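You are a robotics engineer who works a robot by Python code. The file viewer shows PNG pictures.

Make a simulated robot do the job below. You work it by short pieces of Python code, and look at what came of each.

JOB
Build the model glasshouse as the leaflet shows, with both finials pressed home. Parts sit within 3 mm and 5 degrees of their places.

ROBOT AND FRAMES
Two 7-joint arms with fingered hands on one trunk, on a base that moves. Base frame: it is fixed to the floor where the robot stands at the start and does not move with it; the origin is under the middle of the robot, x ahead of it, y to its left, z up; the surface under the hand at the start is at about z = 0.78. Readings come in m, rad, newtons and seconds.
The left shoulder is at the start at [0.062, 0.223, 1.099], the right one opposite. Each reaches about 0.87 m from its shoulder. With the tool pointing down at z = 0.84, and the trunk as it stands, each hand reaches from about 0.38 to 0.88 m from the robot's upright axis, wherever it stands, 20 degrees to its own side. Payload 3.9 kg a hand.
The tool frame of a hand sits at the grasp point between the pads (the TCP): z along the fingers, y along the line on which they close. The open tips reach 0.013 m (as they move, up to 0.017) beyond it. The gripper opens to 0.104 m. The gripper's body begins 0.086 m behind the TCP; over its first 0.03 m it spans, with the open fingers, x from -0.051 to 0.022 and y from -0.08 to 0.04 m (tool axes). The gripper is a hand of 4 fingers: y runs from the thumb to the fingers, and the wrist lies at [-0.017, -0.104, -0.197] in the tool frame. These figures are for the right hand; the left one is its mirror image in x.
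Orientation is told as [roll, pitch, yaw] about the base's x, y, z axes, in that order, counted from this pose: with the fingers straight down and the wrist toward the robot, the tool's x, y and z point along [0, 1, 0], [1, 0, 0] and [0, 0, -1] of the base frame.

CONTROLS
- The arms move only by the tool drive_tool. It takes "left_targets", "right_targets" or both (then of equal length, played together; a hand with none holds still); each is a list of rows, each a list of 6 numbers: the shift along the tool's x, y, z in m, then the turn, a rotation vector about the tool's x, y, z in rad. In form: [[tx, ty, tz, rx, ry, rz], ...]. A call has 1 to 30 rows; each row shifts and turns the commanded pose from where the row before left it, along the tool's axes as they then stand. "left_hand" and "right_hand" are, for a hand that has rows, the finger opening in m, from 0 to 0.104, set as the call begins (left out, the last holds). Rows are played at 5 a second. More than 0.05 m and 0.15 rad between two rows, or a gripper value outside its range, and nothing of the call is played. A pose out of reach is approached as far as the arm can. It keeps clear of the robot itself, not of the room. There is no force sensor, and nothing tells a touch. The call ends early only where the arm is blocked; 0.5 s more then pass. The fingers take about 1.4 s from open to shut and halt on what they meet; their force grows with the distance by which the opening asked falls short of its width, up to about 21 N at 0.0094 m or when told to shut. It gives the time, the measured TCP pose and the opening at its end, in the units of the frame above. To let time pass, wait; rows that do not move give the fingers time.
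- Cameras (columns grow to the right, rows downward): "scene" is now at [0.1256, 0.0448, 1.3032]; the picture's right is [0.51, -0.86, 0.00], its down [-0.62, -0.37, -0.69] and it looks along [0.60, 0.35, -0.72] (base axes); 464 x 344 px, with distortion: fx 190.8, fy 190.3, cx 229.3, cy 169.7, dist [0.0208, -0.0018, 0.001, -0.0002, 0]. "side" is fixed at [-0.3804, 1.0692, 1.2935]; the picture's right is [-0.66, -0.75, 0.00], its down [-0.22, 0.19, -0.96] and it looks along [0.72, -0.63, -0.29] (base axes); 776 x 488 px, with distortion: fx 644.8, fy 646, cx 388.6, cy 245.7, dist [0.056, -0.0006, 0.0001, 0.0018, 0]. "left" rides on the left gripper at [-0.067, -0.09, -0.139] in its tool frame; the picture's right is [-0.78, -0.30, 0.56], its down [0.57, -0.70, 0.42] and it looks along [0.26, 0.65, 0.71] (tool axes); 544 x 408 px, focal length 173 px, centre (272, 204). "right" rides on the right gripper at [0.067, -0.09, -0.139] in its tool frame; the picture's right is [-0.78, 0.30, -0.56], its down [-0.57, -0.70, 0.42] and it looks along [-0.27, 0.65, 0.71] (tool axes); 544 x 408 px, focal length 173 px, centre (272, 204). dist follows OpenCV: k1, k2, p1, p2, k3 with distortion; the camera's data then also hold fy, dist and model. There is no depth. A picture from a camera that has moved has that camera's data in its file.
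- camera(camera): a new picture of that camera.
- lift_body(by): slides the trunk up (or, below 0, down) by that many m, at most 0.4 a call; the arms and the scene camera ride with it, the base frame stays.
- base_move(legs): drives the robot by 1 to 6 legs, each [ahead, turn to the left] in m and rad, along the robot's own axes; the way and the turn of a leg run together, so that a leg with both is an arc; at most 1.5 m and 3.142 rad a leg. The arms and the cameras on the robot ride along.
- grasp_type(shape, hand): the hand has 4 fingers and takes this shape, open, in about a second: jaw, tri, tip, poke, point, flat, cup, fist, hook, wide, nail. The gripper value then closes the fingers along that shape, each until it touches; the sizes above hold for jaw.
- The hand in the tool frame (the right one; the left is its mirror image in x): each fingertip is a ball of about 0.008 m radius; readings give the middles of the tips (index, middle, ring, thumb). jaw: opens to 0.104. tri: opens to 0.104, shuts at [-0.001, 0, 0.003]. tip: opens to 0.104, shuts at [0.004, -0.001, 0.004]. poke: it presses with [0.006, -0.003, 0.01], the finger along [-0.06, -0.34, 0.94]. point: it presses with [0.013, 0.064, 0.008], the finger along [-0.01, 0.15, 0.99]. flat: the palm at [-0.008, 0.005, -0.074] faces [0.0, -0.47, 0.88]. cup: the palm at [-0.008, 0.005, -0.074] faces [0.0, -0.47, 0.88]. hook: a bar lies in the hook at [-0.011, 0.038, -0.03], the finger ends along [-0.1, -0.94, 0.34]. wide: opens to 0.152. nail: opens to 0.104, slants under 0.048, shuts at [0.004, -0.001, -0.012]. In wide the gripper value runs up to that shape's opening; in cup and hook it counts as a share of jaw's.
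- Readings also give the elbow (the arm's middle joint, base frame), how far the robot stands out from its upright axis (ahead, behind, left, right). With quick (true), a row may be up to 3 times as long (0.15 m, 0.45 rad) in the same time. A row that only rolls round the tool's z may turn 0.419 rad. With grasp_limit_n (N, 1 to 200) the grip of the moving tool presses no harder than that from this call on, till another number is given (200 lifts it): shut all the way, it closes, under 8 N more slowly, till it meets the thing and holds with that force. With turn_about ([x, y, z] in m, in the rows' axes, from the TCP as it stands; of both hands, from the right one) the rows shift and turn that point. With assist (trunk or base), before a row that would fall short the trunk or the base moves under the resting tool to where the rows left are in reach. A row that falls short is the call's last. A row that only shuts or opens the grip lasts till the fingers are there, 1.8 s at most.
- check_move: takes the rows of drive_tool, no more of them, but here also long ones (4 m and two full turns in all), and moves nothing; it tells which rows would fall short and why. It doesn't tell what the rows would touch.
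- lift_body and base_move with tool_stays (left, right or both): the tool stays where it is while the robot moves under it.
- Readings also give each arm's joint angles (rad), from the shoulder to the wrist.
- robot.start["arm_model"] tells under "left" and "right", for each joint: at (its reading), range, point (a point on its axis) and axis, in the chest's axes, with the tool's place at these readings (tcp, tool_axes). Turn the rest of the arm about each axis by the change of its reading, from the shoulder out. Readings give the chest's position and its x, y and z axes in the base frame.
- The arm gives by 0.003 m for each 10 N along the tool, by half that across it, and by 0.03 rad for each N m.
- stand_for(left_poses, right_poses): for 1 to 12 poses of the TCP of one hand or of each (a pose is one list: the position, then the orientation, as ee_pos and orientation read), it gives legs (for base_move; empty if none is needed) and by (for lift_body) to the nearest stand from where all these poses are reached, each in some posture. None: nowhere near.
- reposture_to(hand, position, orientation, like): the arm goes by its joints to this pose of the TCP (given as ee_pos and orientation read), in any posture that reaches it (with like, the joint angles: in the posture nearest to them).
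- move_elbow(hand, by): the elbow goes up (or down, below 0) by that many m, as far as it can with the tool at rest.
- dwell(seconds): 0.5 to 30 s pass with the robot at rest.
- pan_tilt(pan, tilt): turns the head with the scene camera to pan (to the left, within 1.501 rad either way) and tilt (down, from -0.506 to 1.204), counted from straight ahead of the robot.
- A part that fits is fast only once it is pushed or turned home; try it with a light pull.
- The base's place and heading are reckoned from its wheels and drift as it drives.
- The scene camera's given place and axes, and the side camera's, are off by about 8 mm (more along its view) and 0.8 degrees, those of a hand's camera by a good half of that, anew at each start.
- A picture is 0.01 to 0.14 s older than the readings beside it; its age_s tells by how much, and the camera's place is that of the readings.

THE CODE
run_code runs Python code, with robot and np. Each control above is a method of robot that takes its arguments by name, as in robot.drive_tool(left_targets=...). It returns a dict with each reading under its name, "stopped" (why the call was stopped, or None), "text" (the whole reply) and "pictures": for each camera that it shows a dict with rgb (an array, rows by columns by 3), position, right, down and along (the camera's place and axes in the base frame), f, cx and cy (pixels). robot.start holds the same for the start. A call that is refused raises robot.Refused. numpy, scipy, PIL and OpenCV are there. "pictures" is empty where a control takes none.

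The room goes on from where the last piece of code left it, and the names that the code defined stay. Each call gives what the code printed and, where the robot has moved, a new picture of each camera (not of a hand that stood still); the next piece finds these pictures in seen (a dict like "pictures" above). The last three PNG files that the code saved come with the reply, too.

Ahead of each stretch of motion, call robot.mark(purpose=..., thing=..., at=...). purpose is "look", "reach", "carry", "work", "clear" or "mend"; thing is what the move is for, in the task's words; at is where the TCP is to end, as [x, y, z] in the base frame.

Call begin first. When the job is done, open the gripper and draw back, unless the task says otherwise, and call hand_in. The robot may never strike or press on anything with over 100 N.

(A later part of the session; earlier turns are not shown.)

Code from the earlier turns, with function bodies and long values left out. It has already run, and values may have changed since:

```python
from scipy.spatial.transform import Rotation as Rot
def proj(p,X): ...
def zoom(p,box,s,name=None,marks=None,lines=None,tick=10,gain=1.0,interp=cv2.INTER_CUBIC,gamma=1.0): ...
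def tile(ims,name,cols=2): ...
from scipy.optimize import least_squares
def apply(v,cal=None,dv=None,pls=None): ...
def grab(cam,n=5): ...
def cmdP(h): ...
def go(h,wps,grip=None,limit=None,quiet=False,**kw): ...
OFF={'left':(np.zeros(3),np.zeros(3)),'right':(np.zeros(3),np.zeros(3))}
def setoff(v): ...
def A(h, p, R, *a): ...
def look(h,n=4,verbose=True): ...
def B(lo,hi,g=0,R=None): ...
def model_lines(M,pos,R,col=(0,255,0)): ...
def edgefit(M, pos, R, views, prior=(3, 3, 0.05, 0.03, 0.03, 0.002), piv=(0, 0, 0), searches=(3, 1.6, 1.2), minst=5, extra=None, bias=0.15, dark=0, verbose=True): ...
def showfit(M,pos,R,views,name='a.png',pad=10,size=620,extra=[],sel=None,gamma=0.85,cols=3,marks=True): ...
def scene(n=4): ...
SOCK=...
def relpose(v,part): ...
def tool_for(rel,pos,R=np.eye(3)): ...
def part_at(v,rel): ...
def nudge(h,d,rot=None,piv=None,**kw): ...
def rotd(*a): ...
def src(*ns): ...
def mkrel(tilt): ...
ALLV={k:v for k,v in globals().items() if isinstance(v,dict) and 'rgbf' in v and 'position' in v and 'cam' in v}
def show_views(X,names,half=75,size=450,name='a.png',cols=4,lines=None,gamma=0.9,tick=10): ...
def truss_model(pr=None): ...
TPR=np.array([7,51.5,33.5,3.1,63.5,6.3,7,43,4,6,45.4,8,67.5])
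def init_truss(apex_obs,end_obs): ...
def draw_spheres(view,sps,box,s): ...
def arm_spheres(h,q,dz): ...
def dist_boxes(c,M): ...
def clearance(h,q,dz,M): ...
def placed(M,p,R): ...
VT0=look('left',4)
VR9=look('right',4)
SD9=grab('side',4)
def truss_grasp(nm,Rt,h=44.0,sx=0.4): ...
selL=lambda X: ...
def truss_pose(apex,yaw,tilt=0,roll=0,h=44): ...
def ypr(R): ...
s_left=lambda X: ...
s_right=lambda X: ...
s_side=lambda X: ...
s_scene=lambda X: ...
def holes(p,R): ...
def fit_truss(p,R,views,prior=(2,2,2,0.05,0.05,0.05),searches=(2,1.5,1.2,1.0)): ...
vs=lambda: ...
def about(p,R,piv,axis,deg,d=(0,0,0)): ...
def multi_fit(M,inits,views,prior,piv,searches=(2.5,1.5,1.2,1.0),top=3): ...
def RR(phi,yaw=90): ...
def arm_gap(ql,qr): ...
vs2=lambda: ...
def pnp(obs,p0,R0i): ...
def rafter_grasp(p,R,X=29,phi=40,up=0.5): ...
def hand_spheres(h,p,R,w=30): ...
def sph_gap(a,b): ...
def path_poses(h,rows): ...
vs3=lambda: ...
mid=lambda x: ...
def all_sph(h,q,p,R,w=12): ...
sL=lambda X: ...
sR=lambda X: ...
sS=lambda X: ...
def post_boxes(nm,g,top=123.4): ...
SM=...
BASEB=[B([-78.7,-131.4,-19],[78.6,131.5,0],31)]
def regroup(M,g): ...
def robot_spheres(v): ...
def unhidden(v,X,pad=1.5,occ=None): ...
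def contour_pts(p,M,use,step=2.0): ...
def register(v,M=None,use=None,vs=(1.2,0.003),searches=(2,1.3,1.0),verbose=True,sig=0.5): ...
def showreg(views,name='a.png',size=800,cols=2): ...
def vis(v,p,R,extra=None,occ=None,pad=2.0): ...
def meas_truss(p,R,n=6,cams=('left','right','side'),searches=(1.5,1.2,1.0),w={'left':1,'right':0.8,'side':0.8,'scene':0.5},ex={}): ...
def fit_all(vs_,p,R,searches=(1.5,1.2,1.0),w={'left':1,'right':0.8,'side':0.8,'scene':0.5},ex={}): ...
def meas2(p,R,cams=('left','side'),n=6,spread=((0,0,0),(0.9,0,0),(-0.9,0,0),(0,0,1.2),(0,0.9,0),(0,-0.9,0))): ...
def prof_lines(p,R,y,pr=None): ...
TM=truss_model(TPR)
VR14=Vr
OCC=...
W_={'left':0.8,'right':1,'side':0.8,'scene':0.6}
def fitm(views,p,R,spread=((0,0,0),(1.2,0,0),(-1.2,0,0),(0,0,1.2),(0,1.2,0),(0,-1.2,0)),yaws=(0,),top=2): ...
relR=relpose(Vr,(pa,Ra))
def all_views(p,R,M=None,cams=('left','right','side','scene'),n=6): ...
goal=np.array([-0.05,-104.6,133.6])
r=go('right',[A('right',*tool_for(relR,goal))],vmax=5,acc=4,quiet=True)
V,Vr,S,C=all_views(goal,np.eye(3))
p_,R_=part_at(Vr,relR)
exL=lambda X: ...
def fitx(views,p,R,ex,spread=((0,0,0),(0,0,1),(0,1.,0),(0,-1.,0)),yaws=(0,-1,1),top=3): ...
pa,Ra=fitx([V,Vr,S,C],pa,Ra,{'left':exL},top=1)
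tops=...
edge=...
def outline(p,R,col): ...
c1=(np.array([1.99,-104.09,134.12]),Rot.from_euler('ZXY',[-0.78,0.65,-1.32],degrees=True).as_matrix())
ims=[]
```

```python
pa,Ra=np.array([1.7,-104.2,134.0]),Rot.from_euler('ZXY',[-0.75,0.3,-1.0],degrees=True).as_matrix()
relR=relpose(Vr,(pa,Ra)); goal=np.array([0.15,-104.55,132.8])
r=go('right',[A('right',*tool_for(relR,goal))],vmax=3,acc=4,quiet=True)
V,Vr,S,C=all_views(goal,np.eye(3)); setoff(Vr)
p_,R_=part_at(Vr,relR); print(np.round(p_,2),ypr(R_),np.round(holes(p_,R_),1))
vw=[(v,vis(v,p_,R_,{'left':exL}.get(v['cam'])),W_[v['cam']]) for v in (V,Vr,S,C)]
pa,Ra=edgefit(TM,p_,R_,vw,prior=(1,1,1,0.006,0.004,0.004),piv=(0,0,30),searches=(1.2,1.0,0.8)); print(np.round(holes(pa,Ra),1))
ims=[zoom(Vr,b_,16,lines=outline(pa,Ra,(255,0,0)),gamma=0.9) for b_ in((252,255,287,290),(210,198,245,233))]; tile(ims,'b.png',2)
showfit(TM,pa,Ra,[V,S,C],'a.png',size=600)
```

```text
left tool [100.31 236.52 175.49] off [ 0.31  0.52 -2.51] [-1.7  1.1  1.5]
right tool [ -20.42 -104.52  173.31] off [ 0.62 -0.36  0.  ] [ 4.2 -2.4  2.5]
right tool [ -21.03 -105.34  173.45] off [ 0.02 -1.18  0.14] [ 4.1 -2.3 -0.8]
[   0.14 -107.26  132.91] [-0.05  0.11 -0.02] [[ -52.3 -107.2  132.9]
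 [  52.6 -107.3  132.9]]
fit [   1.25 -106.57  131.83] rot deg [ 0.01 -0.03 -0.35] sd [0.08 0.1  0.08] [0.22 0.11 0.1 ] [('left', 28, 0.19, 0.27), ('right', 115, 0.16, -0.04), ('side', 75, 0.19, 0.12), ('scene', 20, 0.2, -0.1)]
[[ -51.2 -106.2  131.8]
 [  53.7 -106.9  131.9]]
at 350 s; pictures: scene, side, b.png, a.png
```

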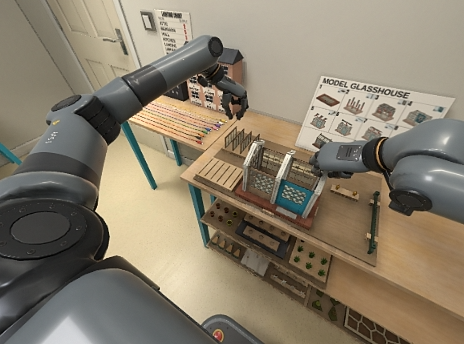

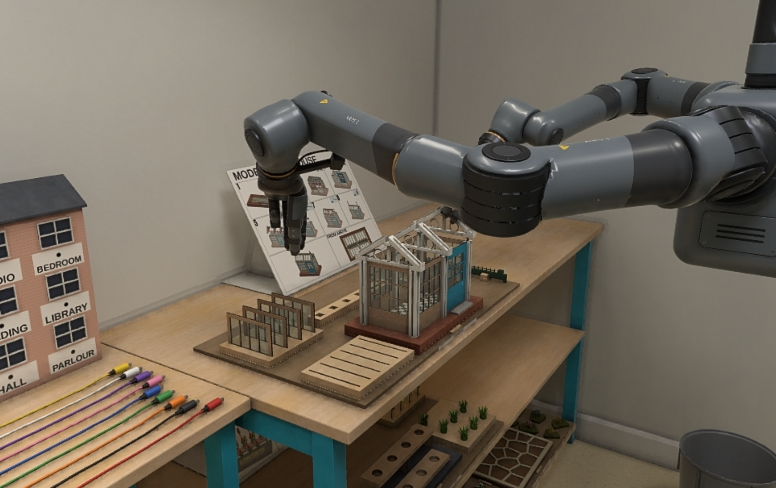

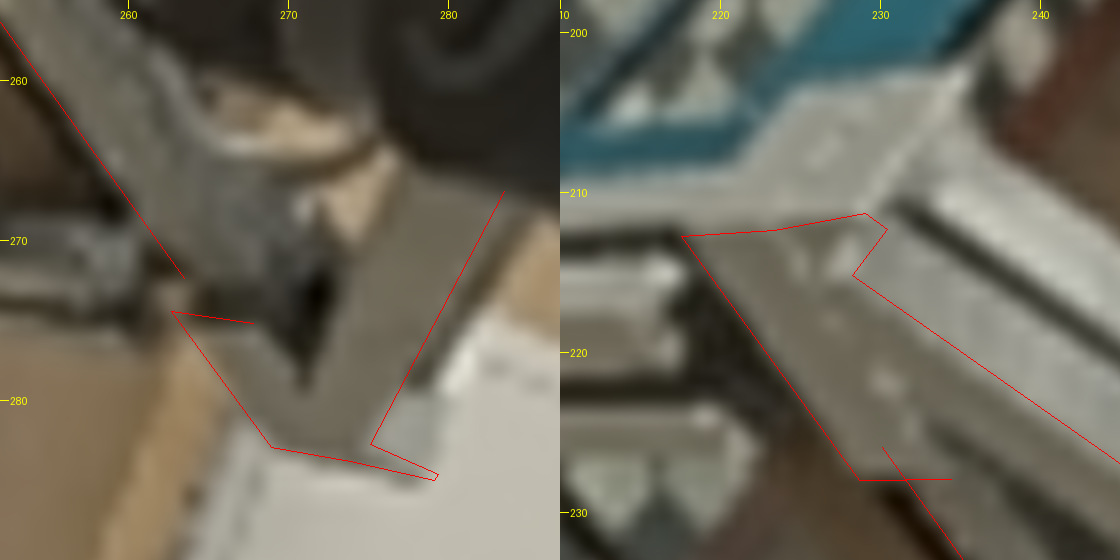

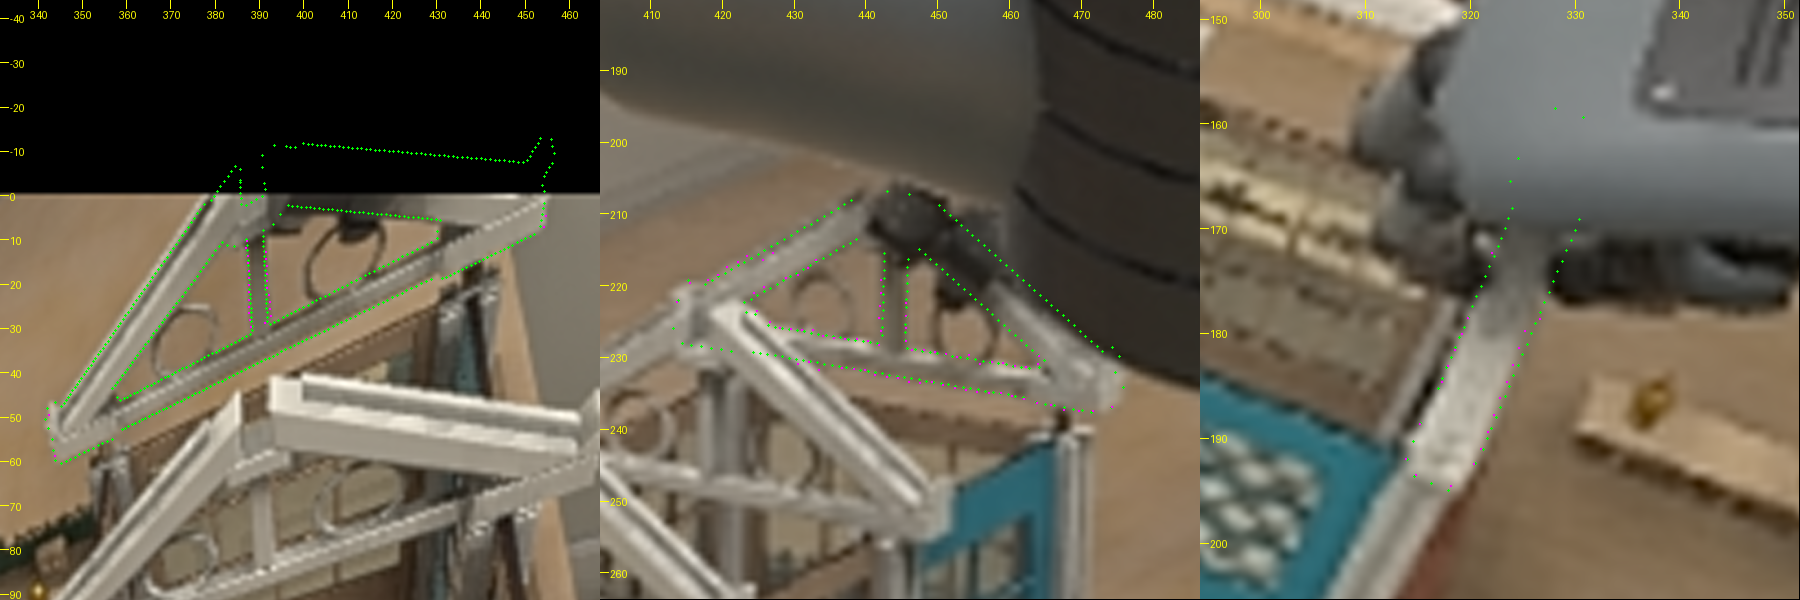

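```python
def quick_fit(views,p,R,ex={'left':exL},prior=(1.5,1.5,1.5,0.006,0.004,0.004),searches=(1.6,1.2,1.0,0.8)):
    vw=[(v,vis(v,p,R,ex.get(v['cam'])),W_[v['cam']]) for v in views]
    p,R=edgefit(TM,p,R,vw,prior=prior,piv=(0,0,30),searches=searches); print('  holes',np.round(holes(p,R),1).tolist()); return p,R
relR=relpose(Vr,(pa,Ra))
r=nudge('right',[-0.9,1.5,0.3],rot=[0,0,0.3],piv=pa,vmax=2,acc=4,quiet=True)
V,Vr,S,C=all_views(goal,np.eye(3)); setoff(Vr)
p_,R_=part_at(Vr,relR); print(np.round(p_,2),ypr(R_))
pa,Ra=quick_fit([V,Vr,S,C],p_,R_)
ims=[zoom(Vr,b_,16,lines=outline(pa,Ra,(255,0,0)),gamma=0.9) for b_ in((252,255,287,290),(210,198,245,233))]; tile(ims,'b.png',2)
showfit(TM,pa,Ra,[V,S,C],'a.png',size=600)
```

```text
left tool [100.34 236.79 175.42] off [ 0.34  0.79 -2.58] [-1.9  1.3  1.6]
right tool [ -22.56 -101.94  174.18] off [-0.61  0.84  0.57] [ 2.8 -3.1 -1.9]
right tool [ -22.31 -101.64  173.81] off [-0.35  1.14  0.2 ] [ 3.4 -2.4 -3. ]
[  -0.02 -102.83  132.19] [-0.17 -0.04 -0.03]
fit [  -0.8  -103.57  133.33] rot deg [-0.03 -0.21 -0.06] sd [0.07 0.09 0.08] [0.2  0.11 0.09] [('left', 30, 0.16, 0.25), ('right', 109, 0.23, -0.11), ('side', 78, 0.19, 0.12), ('scene', 21, 0.16, -0.12)]
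  holes [[-53.2, -103.5, 133.1], [51.7, -103.6, 133.5]]
at 351 s; pictures: scene, side, b.png, a.png
```

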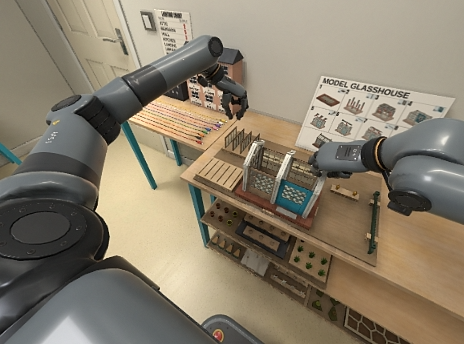

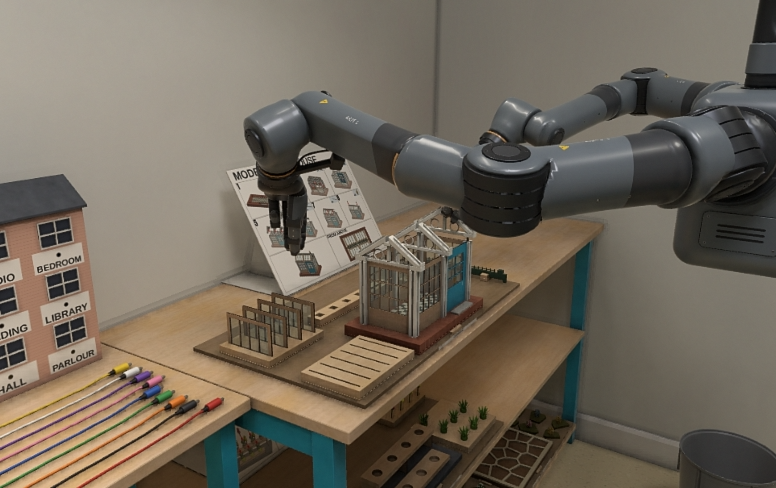

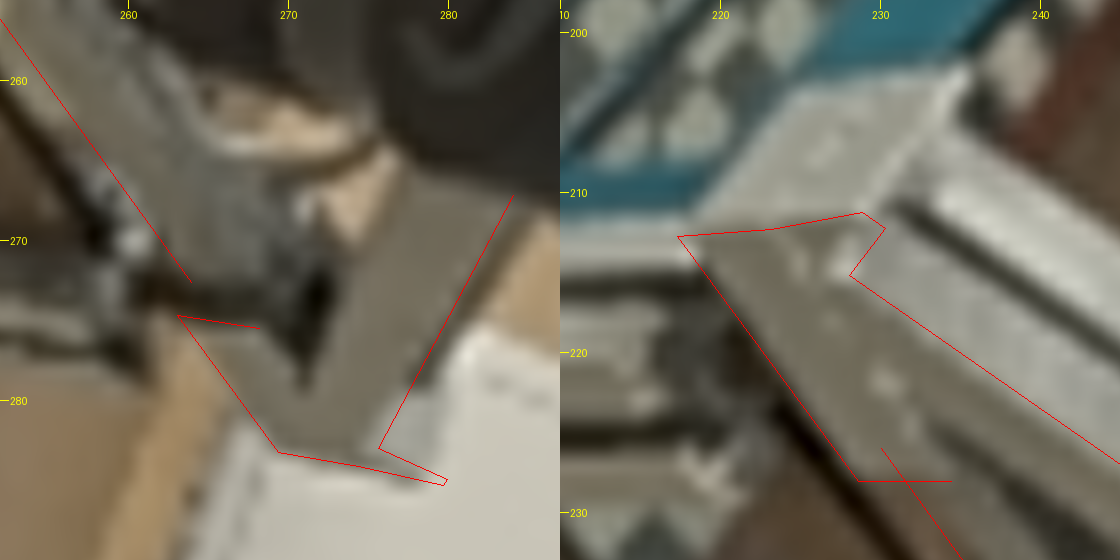

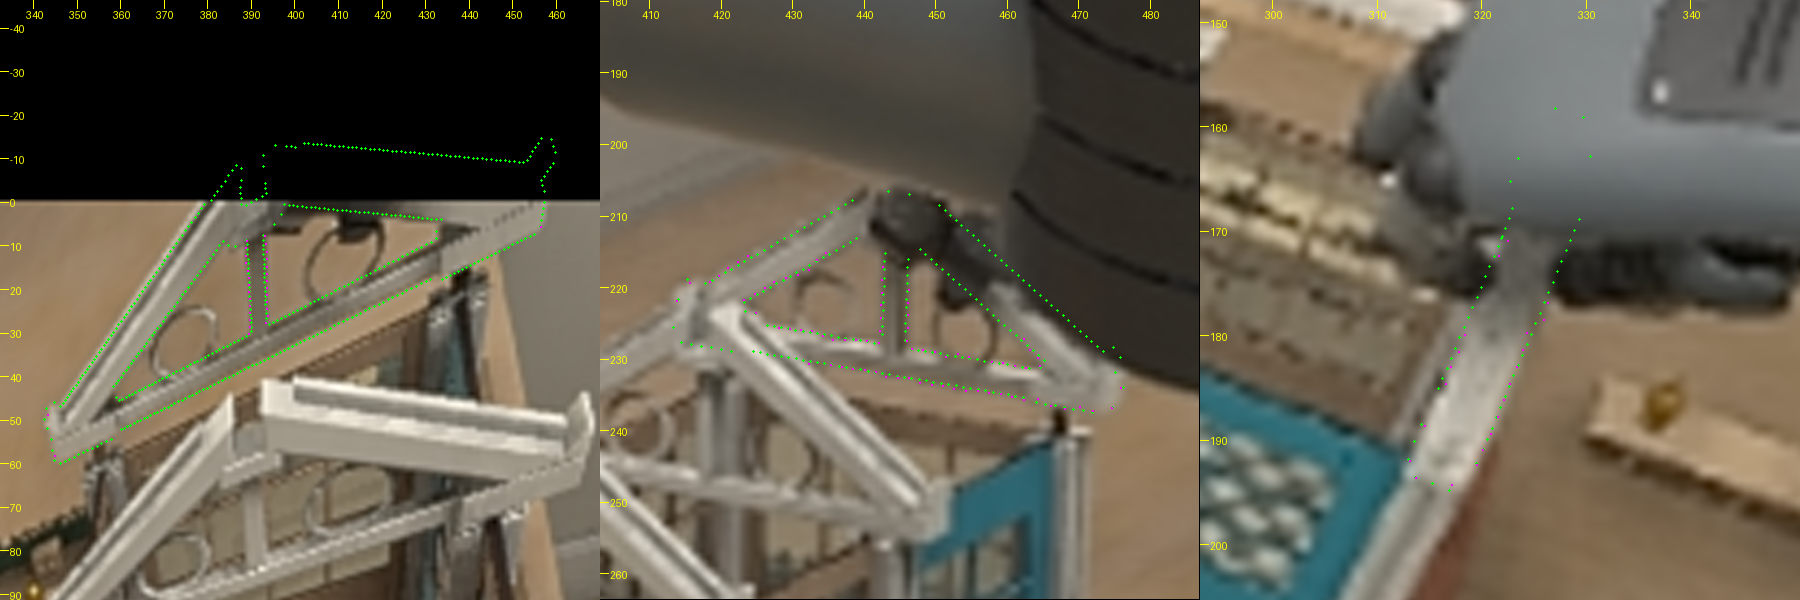

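```python
pc,Rc=cmdP('right'); z0=OFF['right'][0][2]
r=go('right',[(pc+[0.4,-0.5,-1.2],Rc,2),(pc+[0.4,-0.5,-5.3],Rc,1.6)],acc=3,blend=0,quiet=True); print(r['right_fingertips'])
g_=np.array([0,-104.6,128.]); V,Vr,S,C=all_views(g_,np.eye(3)); setoff(Vr)
p_,R_=part_at(Vr,relR); print(np.round(p_,2),ypr(R_))
pa,Ra=quick_fit([V,Vr,S,C],p_,R_,prior=(1.5,1.5,1.5,0.02,0.02,0.01))
ims=[zoom(Vr,b_,16,lines=outline(pa,Ra,(255,0,0)),gamma=0.9) for b_ in((252,255,287,290),(210,198,245,233))]; tile(ims,'b.png',2)
showfit(TM,pa,Ra,[V,S,C],'a.png',size=600)
```

```text
[[0.0083, 0.0108, 0.0041], [-0.0112, 0.0104, 0.0039], [-0.0305, -0.0042, -0.0638], [-0.0003, -0.0143, 0.0033]]
left tool [100.37 236.73 175.44] off [ 0.37  0.73 -2.56] [-2.   1.1  1.3]
right tool [ -21.32 -103.54  168.81] off [ 0.24 -0.26  0.5 ] [ 1.9 -1.   5.2]
right tool [ -21.83 -104.39  168.52] off [-0.27 -1.11  0.22] [ 3.  -1.   1.1]
[   0.4  -105.5   126.88] [ 0.06 -0.06  0.05]
fit [   0.87 -105.06  127.44] rot deg [ 0.92 -0.52  0.02] sd [0.07 0.12 0.09] [0.26 0.13 0.11] [('left', 30, 0.18, 0.31), ('right', 111, 0.23, -0.01), ('side', 74, 0.17, 0.03), ('scene', 22, 0.09, -0.12)]
  holes [[-51.6, -105.1, 127.0], [53.3, -105.0, 127.9]]
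at 352 s; pictures: scene, right, side, b.png, a.png
```

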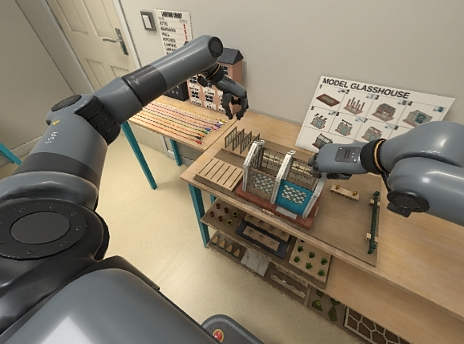

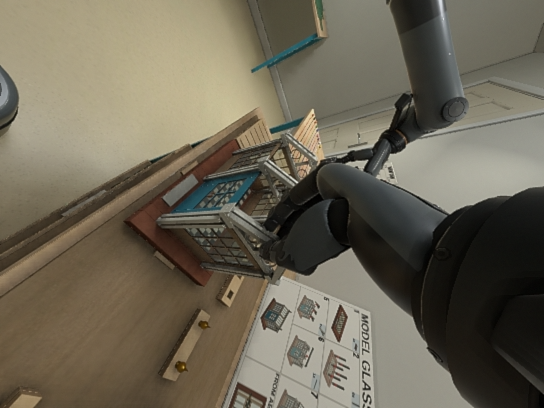

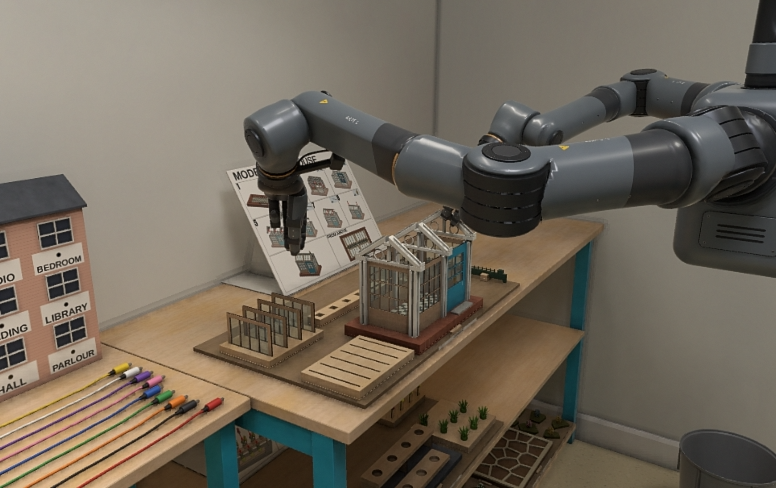

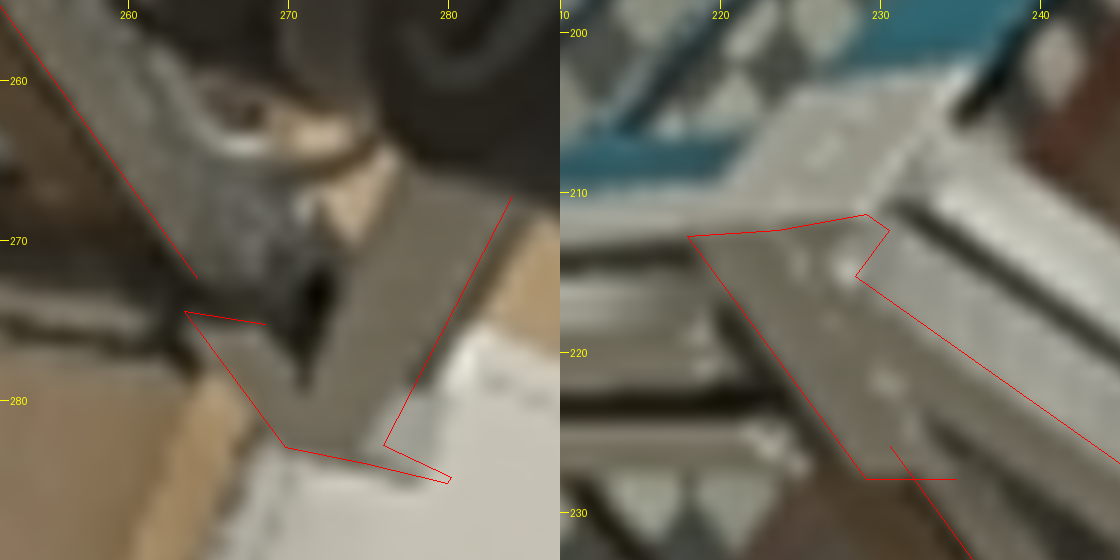

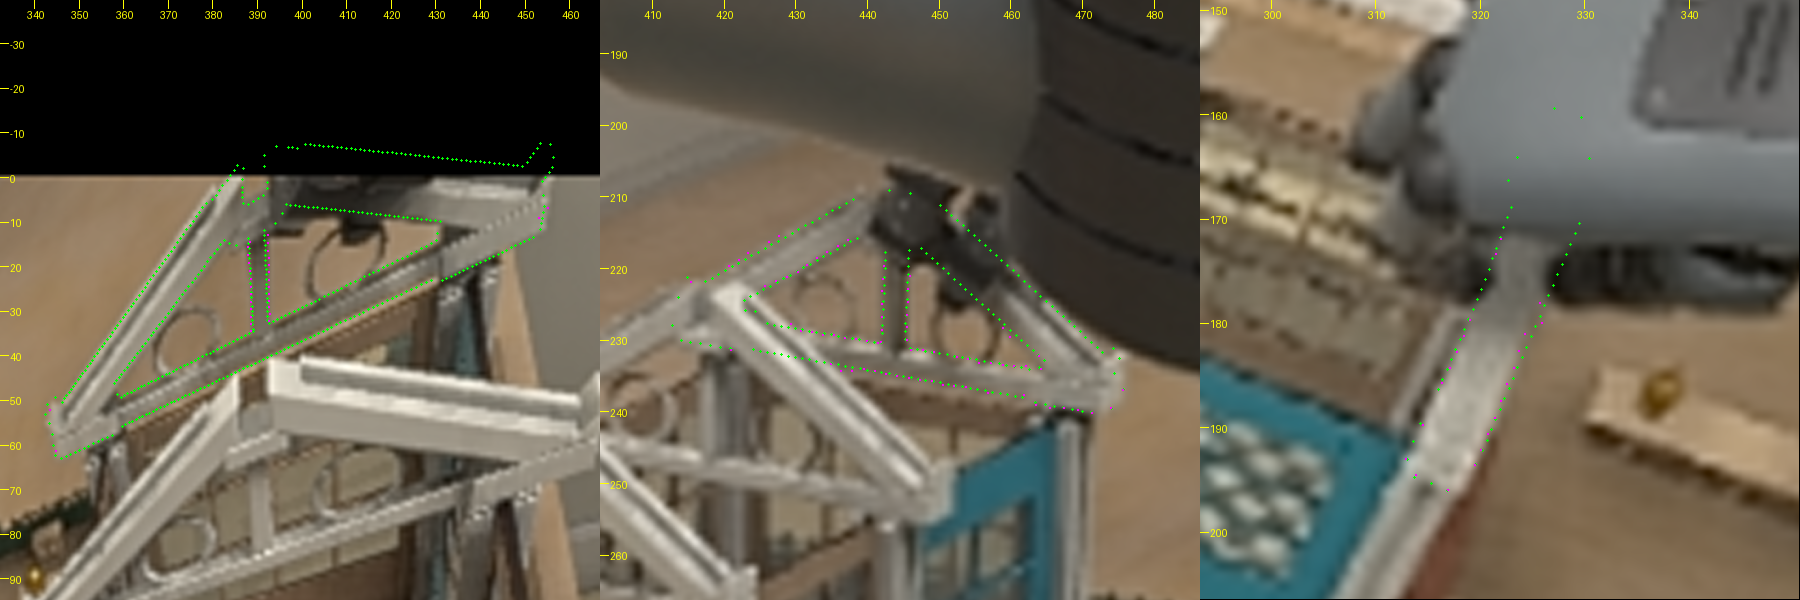

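```python
pc,Rc=cmdP('right')
r=go('right',[(pc+[-0.35,0.2,-4.7],Rc,2)],acc=3,quiet=True); print(r['right_fingertips'])
g_=np.array([0,-104.6,123.2]); V,Vr,S,C=all_views(g_,np.eye(3)); setoff(Vr)
pa,Ra=quick_fit([V,Vr,S,C],g_,np.eye(3),prior=(1.5,1.5,1.5,0.02,0.02,0.01))
showfit(TM,pa,Ra,[V,Vr,S,C],'a.png',size=450,cols=4); ALLV['SC16']=C; ALLV['SD16']=S
def ridge_model(pr):
    Lh,w,H,xs,ls,ws,Hs,xl,dl,hc=pr
    M=[B([-Lh,-w,0],[Lh,w,H],0)]
    for sg in(1,-1):
        M.append(B([sg*xs-ls,-ws,H-0.01],[sg*xs+ls,ws,Hs],1)); M.append(B([min(sg*xl,sg*Lh),-w,-dl],[max(sg*xl,sg*Lh),w,0.01],2))
    M.append(B([-90,-0.6,H],[90,0.6,H+hc],3)); return M
RP=np.array([120.5,2.8,12,105.5,6.5,5,21,113.5,6,7.]); RM=ridge_model(RP); prg=np.array([54.6,-293.7,-16.5]); Rrg=np.eye(3)
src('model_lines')
showfit(RM,prg,Rrg,[VR14,ALLV['VR15'],VR9,SD9,VT0,C],'b.png',size=600,marks=False,gamma=0.6)
```

```text
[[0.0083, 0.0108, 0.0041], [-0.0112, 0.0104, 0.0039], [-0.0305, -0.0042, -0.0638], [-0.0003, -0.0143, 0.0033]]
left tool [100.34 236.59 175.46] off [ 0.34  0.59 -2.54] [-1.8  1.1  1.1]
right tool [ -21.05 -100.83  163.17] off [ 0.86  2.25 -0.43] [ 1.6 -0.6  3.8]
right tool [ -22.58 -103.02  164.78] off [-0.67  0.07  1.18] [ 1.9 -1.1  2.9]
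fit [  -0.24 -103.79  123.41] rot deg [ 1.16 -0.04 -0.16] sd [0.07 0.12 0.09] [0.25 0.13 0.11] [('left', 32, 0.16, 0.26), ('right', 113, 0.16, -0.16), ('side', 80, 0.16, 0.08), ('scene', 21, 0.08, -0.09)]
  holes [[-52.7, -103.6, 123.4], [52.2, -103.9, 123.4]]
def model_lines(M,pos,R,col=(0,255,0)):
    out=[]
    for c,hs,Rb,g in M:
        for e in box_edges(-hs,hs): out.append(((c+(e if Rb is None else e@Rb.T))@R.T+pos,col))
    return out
at 353 s; pictures: scene, right, side, a.png, b.png
```

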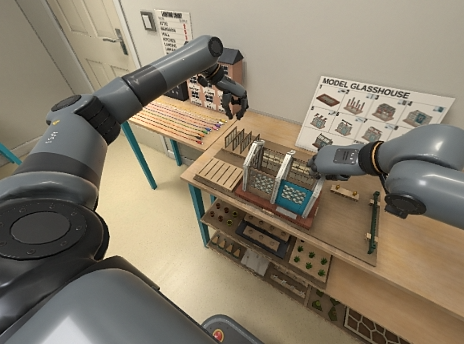

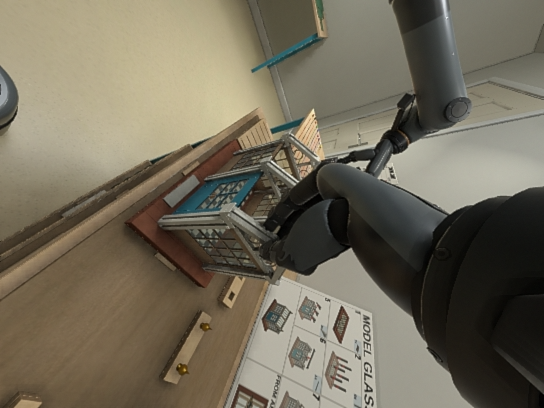

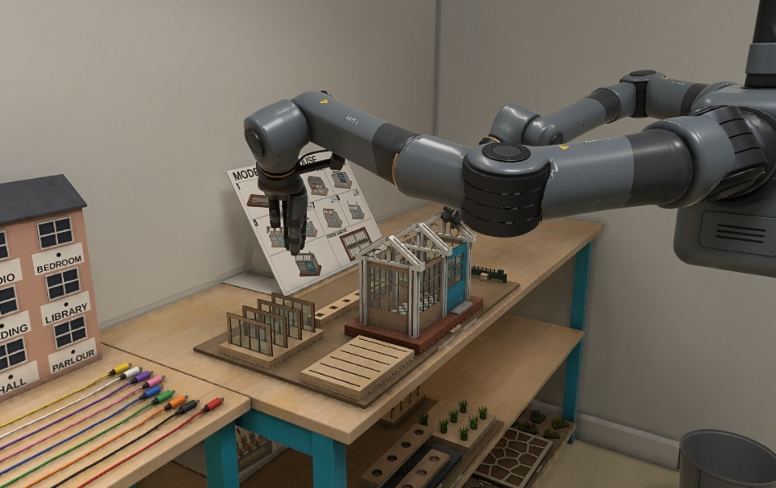

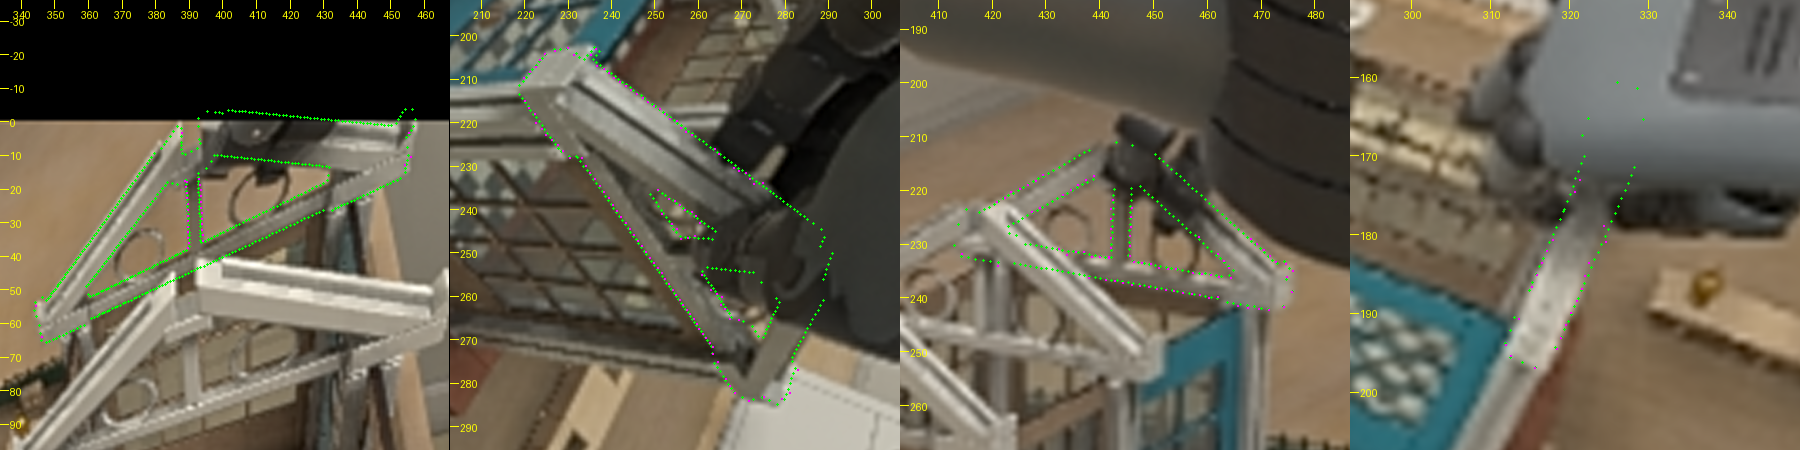

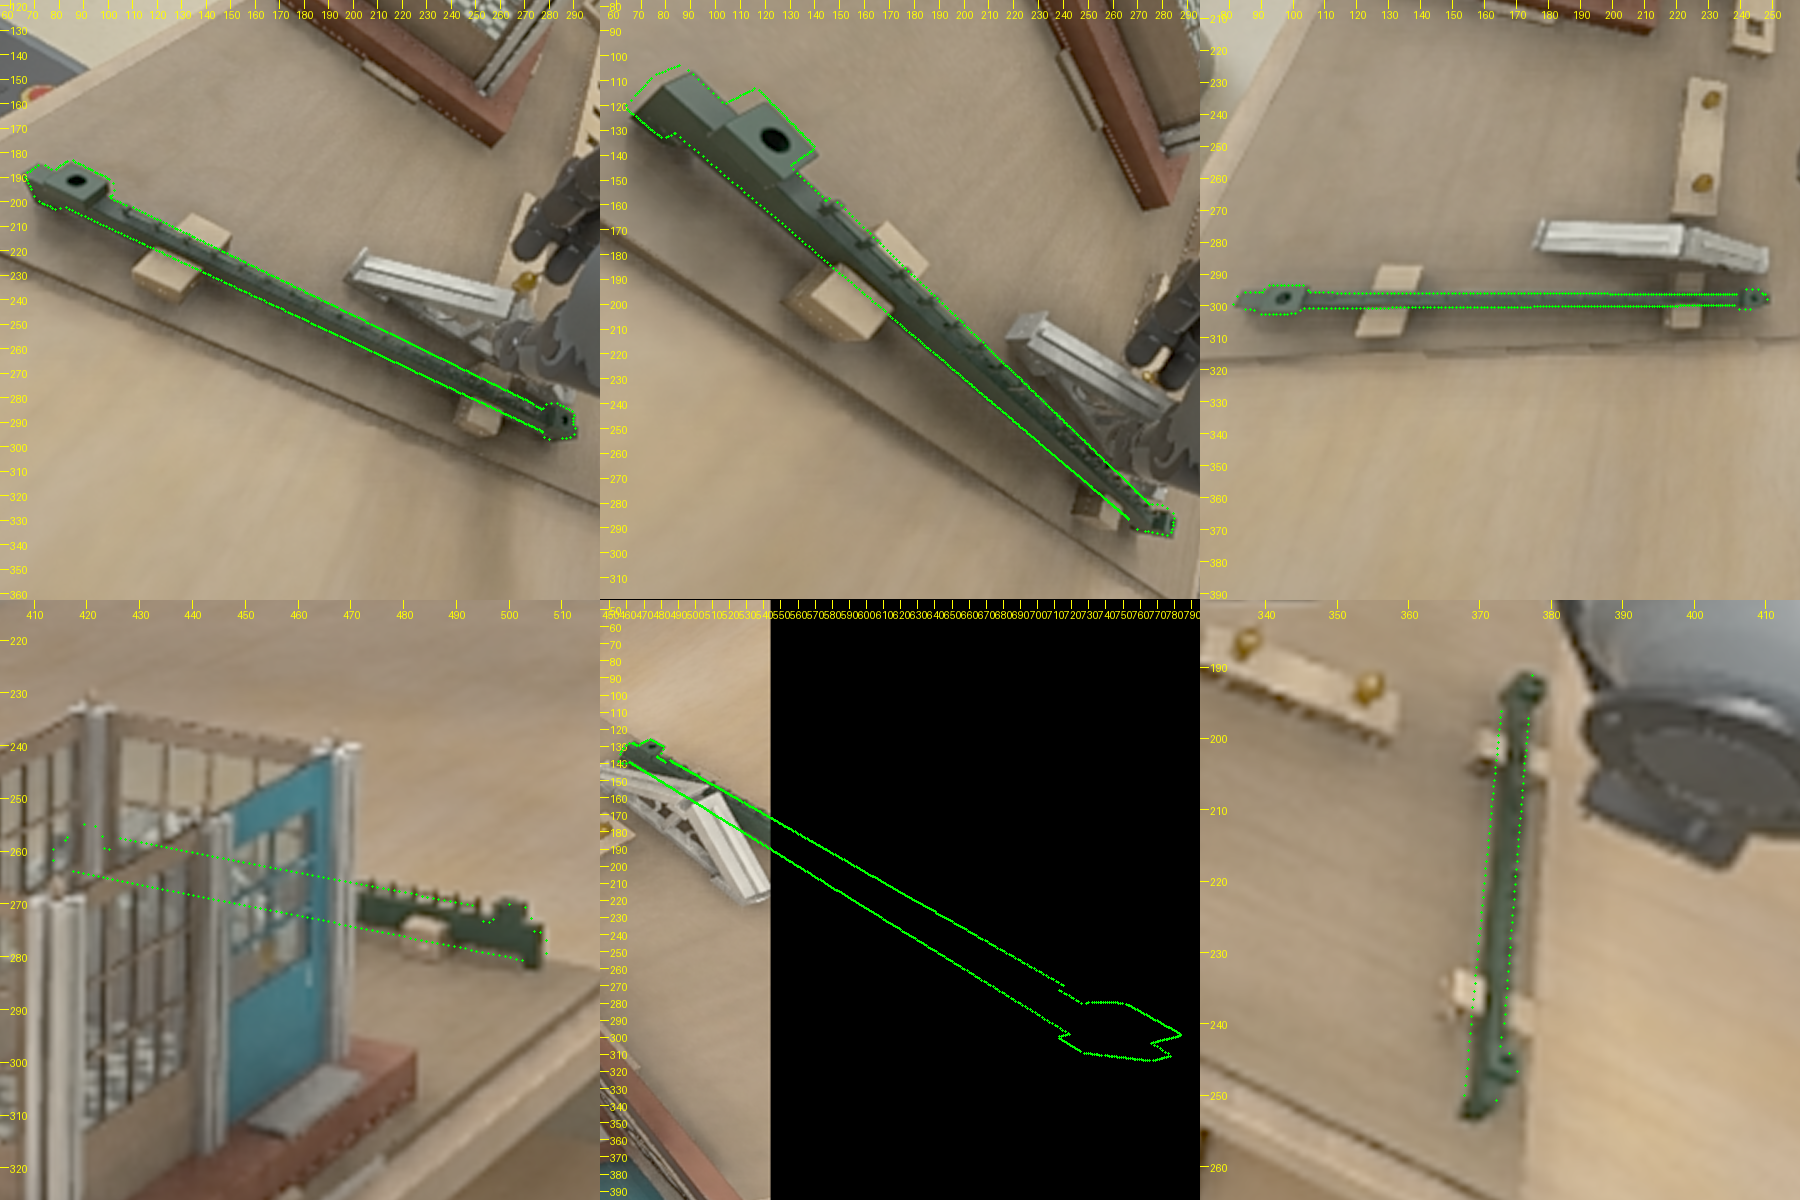

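```python
VR15=ALLV['VR15']
Lm=model_lines(RM,prg,Rrg)
tile([zoom(VR15,(58,98,188,208),7,gamma=0.5),zoom(SD9,(468,258,512,290),20.6,gamma=0.7,lines=Lm)],'a.png',2)
tile([zoom(VR15,(130,140,270,290),6,gamma=0.45),zoom(VR14,(125,200,265,300),6.5,gamma=0.45)],'b.png',2)
```

```text
at 353 s; pictures: a.png, b.png
```

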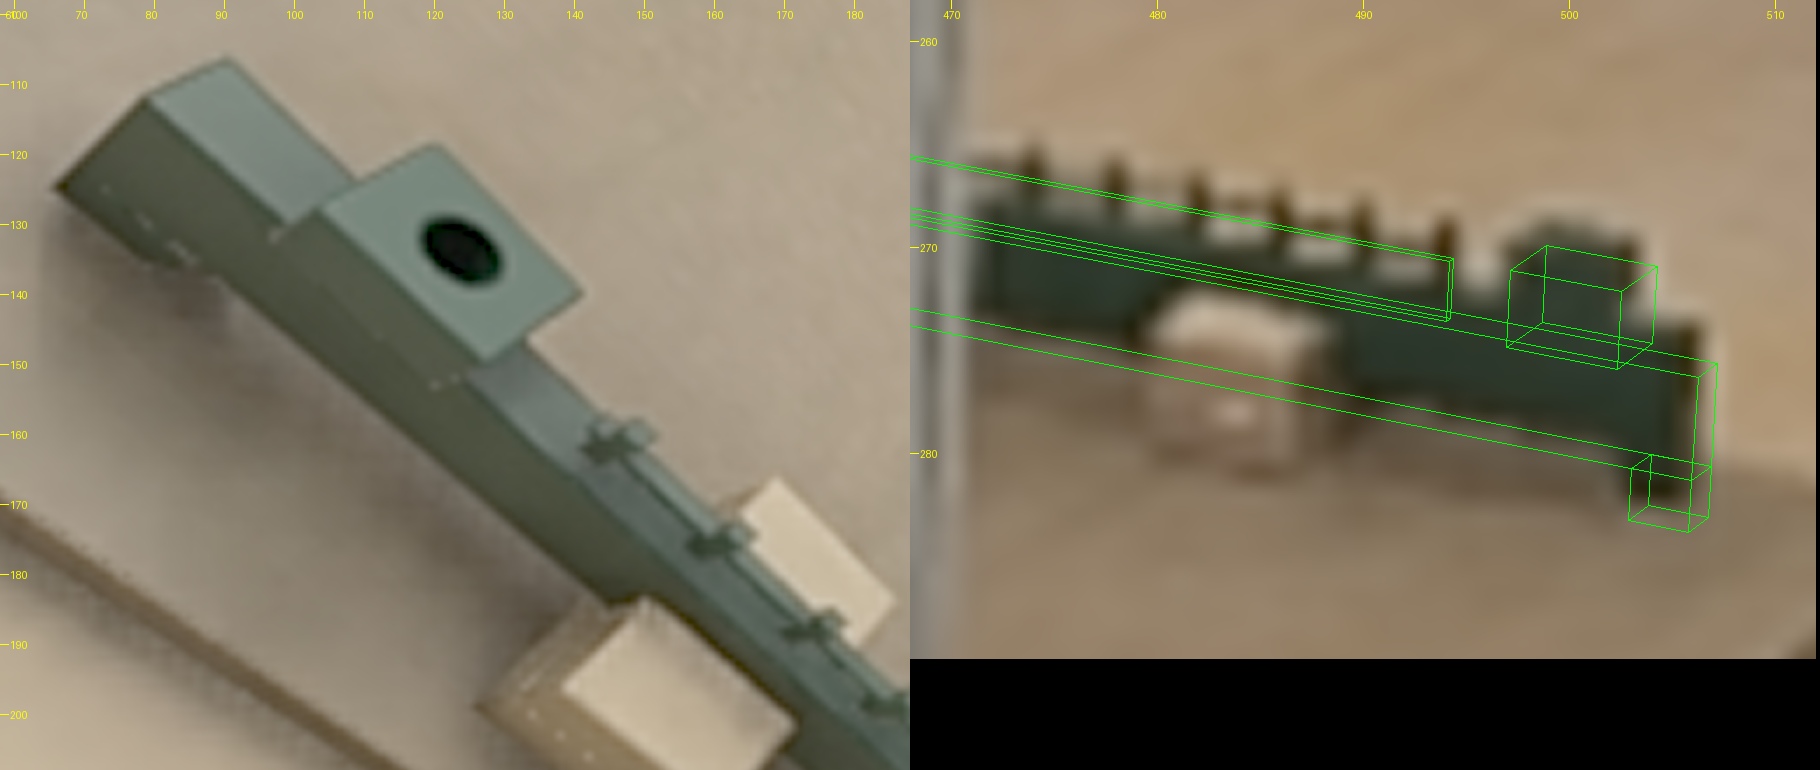

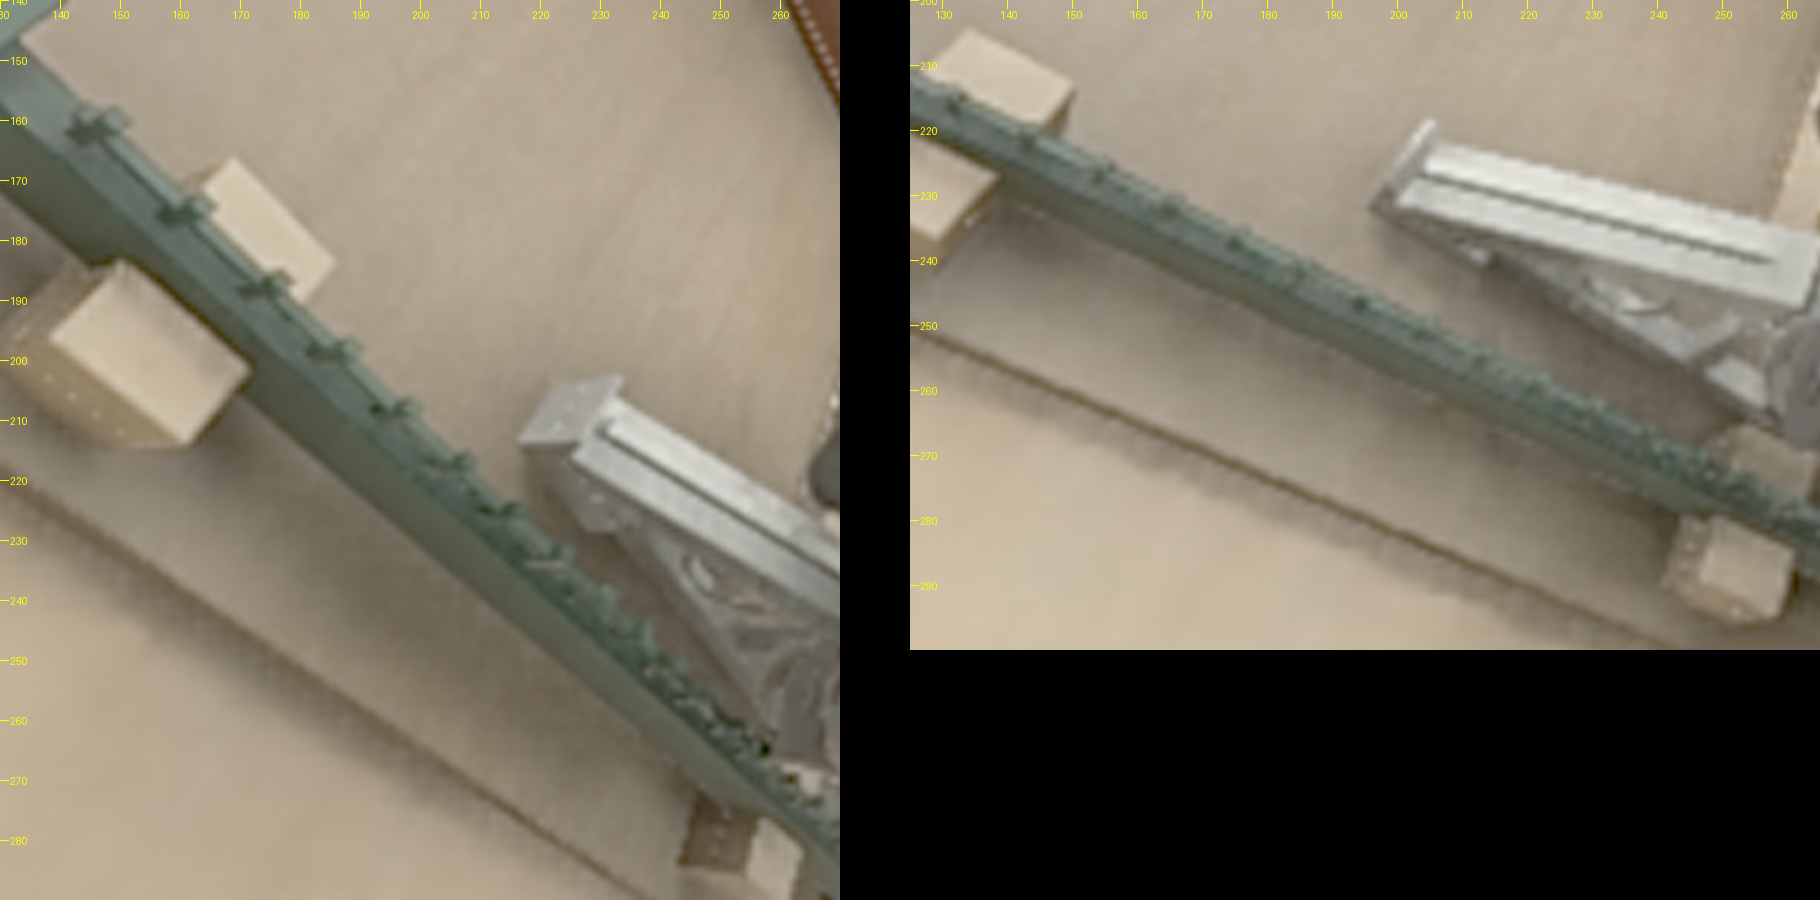

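```python
def RPT(pr):
    Lh,w,H,xs,ls,ws,Hs,xl,dl,hc=pr
    return dict(em=(-Lh,-w,H),ep=(-Lh,w,H),lb=(-Lh,-w,-dl),li=(-xl,-w,-dl),som=(-xs-ls,-ws,Hs),sop=(-xs-ls,ws,Hs),sip=(-xs+ls,ws,Hs),sim=(-xs+ls,-ws,Hs),bom=(-xs-ls,-ws,H),bim=(-xs+ls,-ws,H),h=(-xs,0,Hs),hf=(xs,0,Hs),lip=(-xl,w,-dl),lbp=(-Lh,w,-dl))
OB=[(VR15,dict(em=(78.7,111.7),ep=(90.5,106),lb=(65.8,124.8),li=(79.5,135.3),som=(103.3,127.5),sop=(120,118.2),sip=(141.2,139.8),sim=(127.3,149.8),bom=(97,132),bim=(120,152.7),h=(123.8,133.6)),[((-1,0),(100,147.3)),((-1,0),(140,180.7)),((-1,0),(200,229.5))]),
    (VR14,dict(em=(64.7,189),ep=(71.3,184.4),lb=(70.3,200.3),li=(79,203.3),som=(73.8,191.2),sop=(84.8,183.7),sip=(99.8,191.8),sim=(89.8,199.5),h=(86.9,191.2),hf=(286.2,289.0)),[((-1,0),(105,213.3)),((-1,0),(180,250.3))]),
    (VR9,dict(em=(81.5,300.2),ep=(83.6,295.3),h=(96.9,297.5),hf=(244,297.5),som=(89.3,301.8),sop=(92.8,293.5),sip=(105.3,293.5),sim=(101.7,301.8)),[]),
    (SD9,dict(em=(506.5,273.6),lip=(502.4,281.8),lbp=(505.3,282.3)),[((1,0),(490,277.2)),((1,0),(475,274.2))]),(VT0,dict(hf=(474.4,129.8)),[])]
def res(x):
    pr=x[:10]; p=x[10:13]; R=rotd(0,x[13],x[14]); o=[(pr-RP)/np.array([3,1,3,2,2,2,3,3,3,0.01])]; PT_=RPT(pr)
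    for j,(v,pts,lns) in enumerate(OB):
        d=x[15+6*j:21+6*j]; u=apply(v,dv=v['dv']+d); o.append(d/np.array([1,1,1,.003,.003,.003]))
        for k,q in pts.items(): o.append((proj(u,p+R@np.array(PT_[k]))[0]-q)/0.35)
        for (sy,zz_),q in lns:
            a,b=proj(u,np.array([[-100,sy*pr[1],zz_],[40,sy*pr[1],zz_]])@R.T+p); n=np.array([-(b-a)[1],(b-a)[0]])/np.linalg.norm(b-a); o.append([n@(np.array(q)-a)/0.35])
    o.append([x[13]/0.05]); return np.concatenate(o)
r_=least_squares(res,np.r_[RP,prg,0,0,np.zeros(30)],loss='soft_l1',x_scale=np.r_[np.ones(15),np.tile([1,1,1,.003,.003,.003],5)])
sd=np.sqrt(np.diag(np.linalg.inv(r_.jac.T@r_.jac))); print(dict(zip('Lh w H xs ls ws Hs xl dl hc'.split(),np.round(r_.x[:10],2)))); print(np.round(sd[:15],2)); print(np.round(r_.x[10:15],2),np.sqrt(np.mean(r_.fun**2)))
print(np.round(r_.x[15:].reshape(5,6)*[1,1,1,1e3,1e3,1e3],1))
RP=r_.x[:10].copy(); RM=ridge_model(RP); prg=r_.x[10:13].copy(); Rrg=rotd(0,0,r_.x[14])
u15=dict(VR15); u15.update(apply(VR15,dv=VR15['dv']+r_.x[15:21]))
circ=lambda c,rad:np.array([c+[rad*np.cos(a),rad*np.sin(a),0] for a in np.linspace(0,2*np.pi,25)])
zoom(u15,(58,98,188,208),8,gamma=0.5,lines=model_lines(RM,prg,Rrg)+[(circ(prg+Rrg@[-RP[3],0,RP[6]],2.5),(255,0,0))]).save('a.png')
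```

```text
{'Lh': np.float64(120.04), 'w': np.float64(2.83), 'H': np.float64(13.95), 'xs': np.float64(105.1), 'ls': np.float64(5.77), 'ws': np.float64(4.65), 'Hs': np.float64(21.74), 'xl': np.float64(113.94), 'dl': np.float64(5.38), 'hc': np.float64(7.0)}
[0.64 0.1  0.47 0.53 0.08 0.08 0.5  0.62 0.45 0.01 0.74 0.75 1.41 0.05 0.15]
[  55.3  -294.39  -15.9    -0.      0.08] 0.745571073610318
[[ 0.1 -0.6 -0.4 -1.3 -0.5  1.2]
 [ 0.4  0.   0.4  0.5 -0.7 -0.9]
 [-0.1  0.6 -0.2 -1.3 -0.2 -1.5]
 [ 0.   0.1 -0.  -1.1  0.6  0.3]
 [-0.1 -0.1  0.1  0.1 -0.3 -0.3]]
at 353 s; pictures: a.png
```

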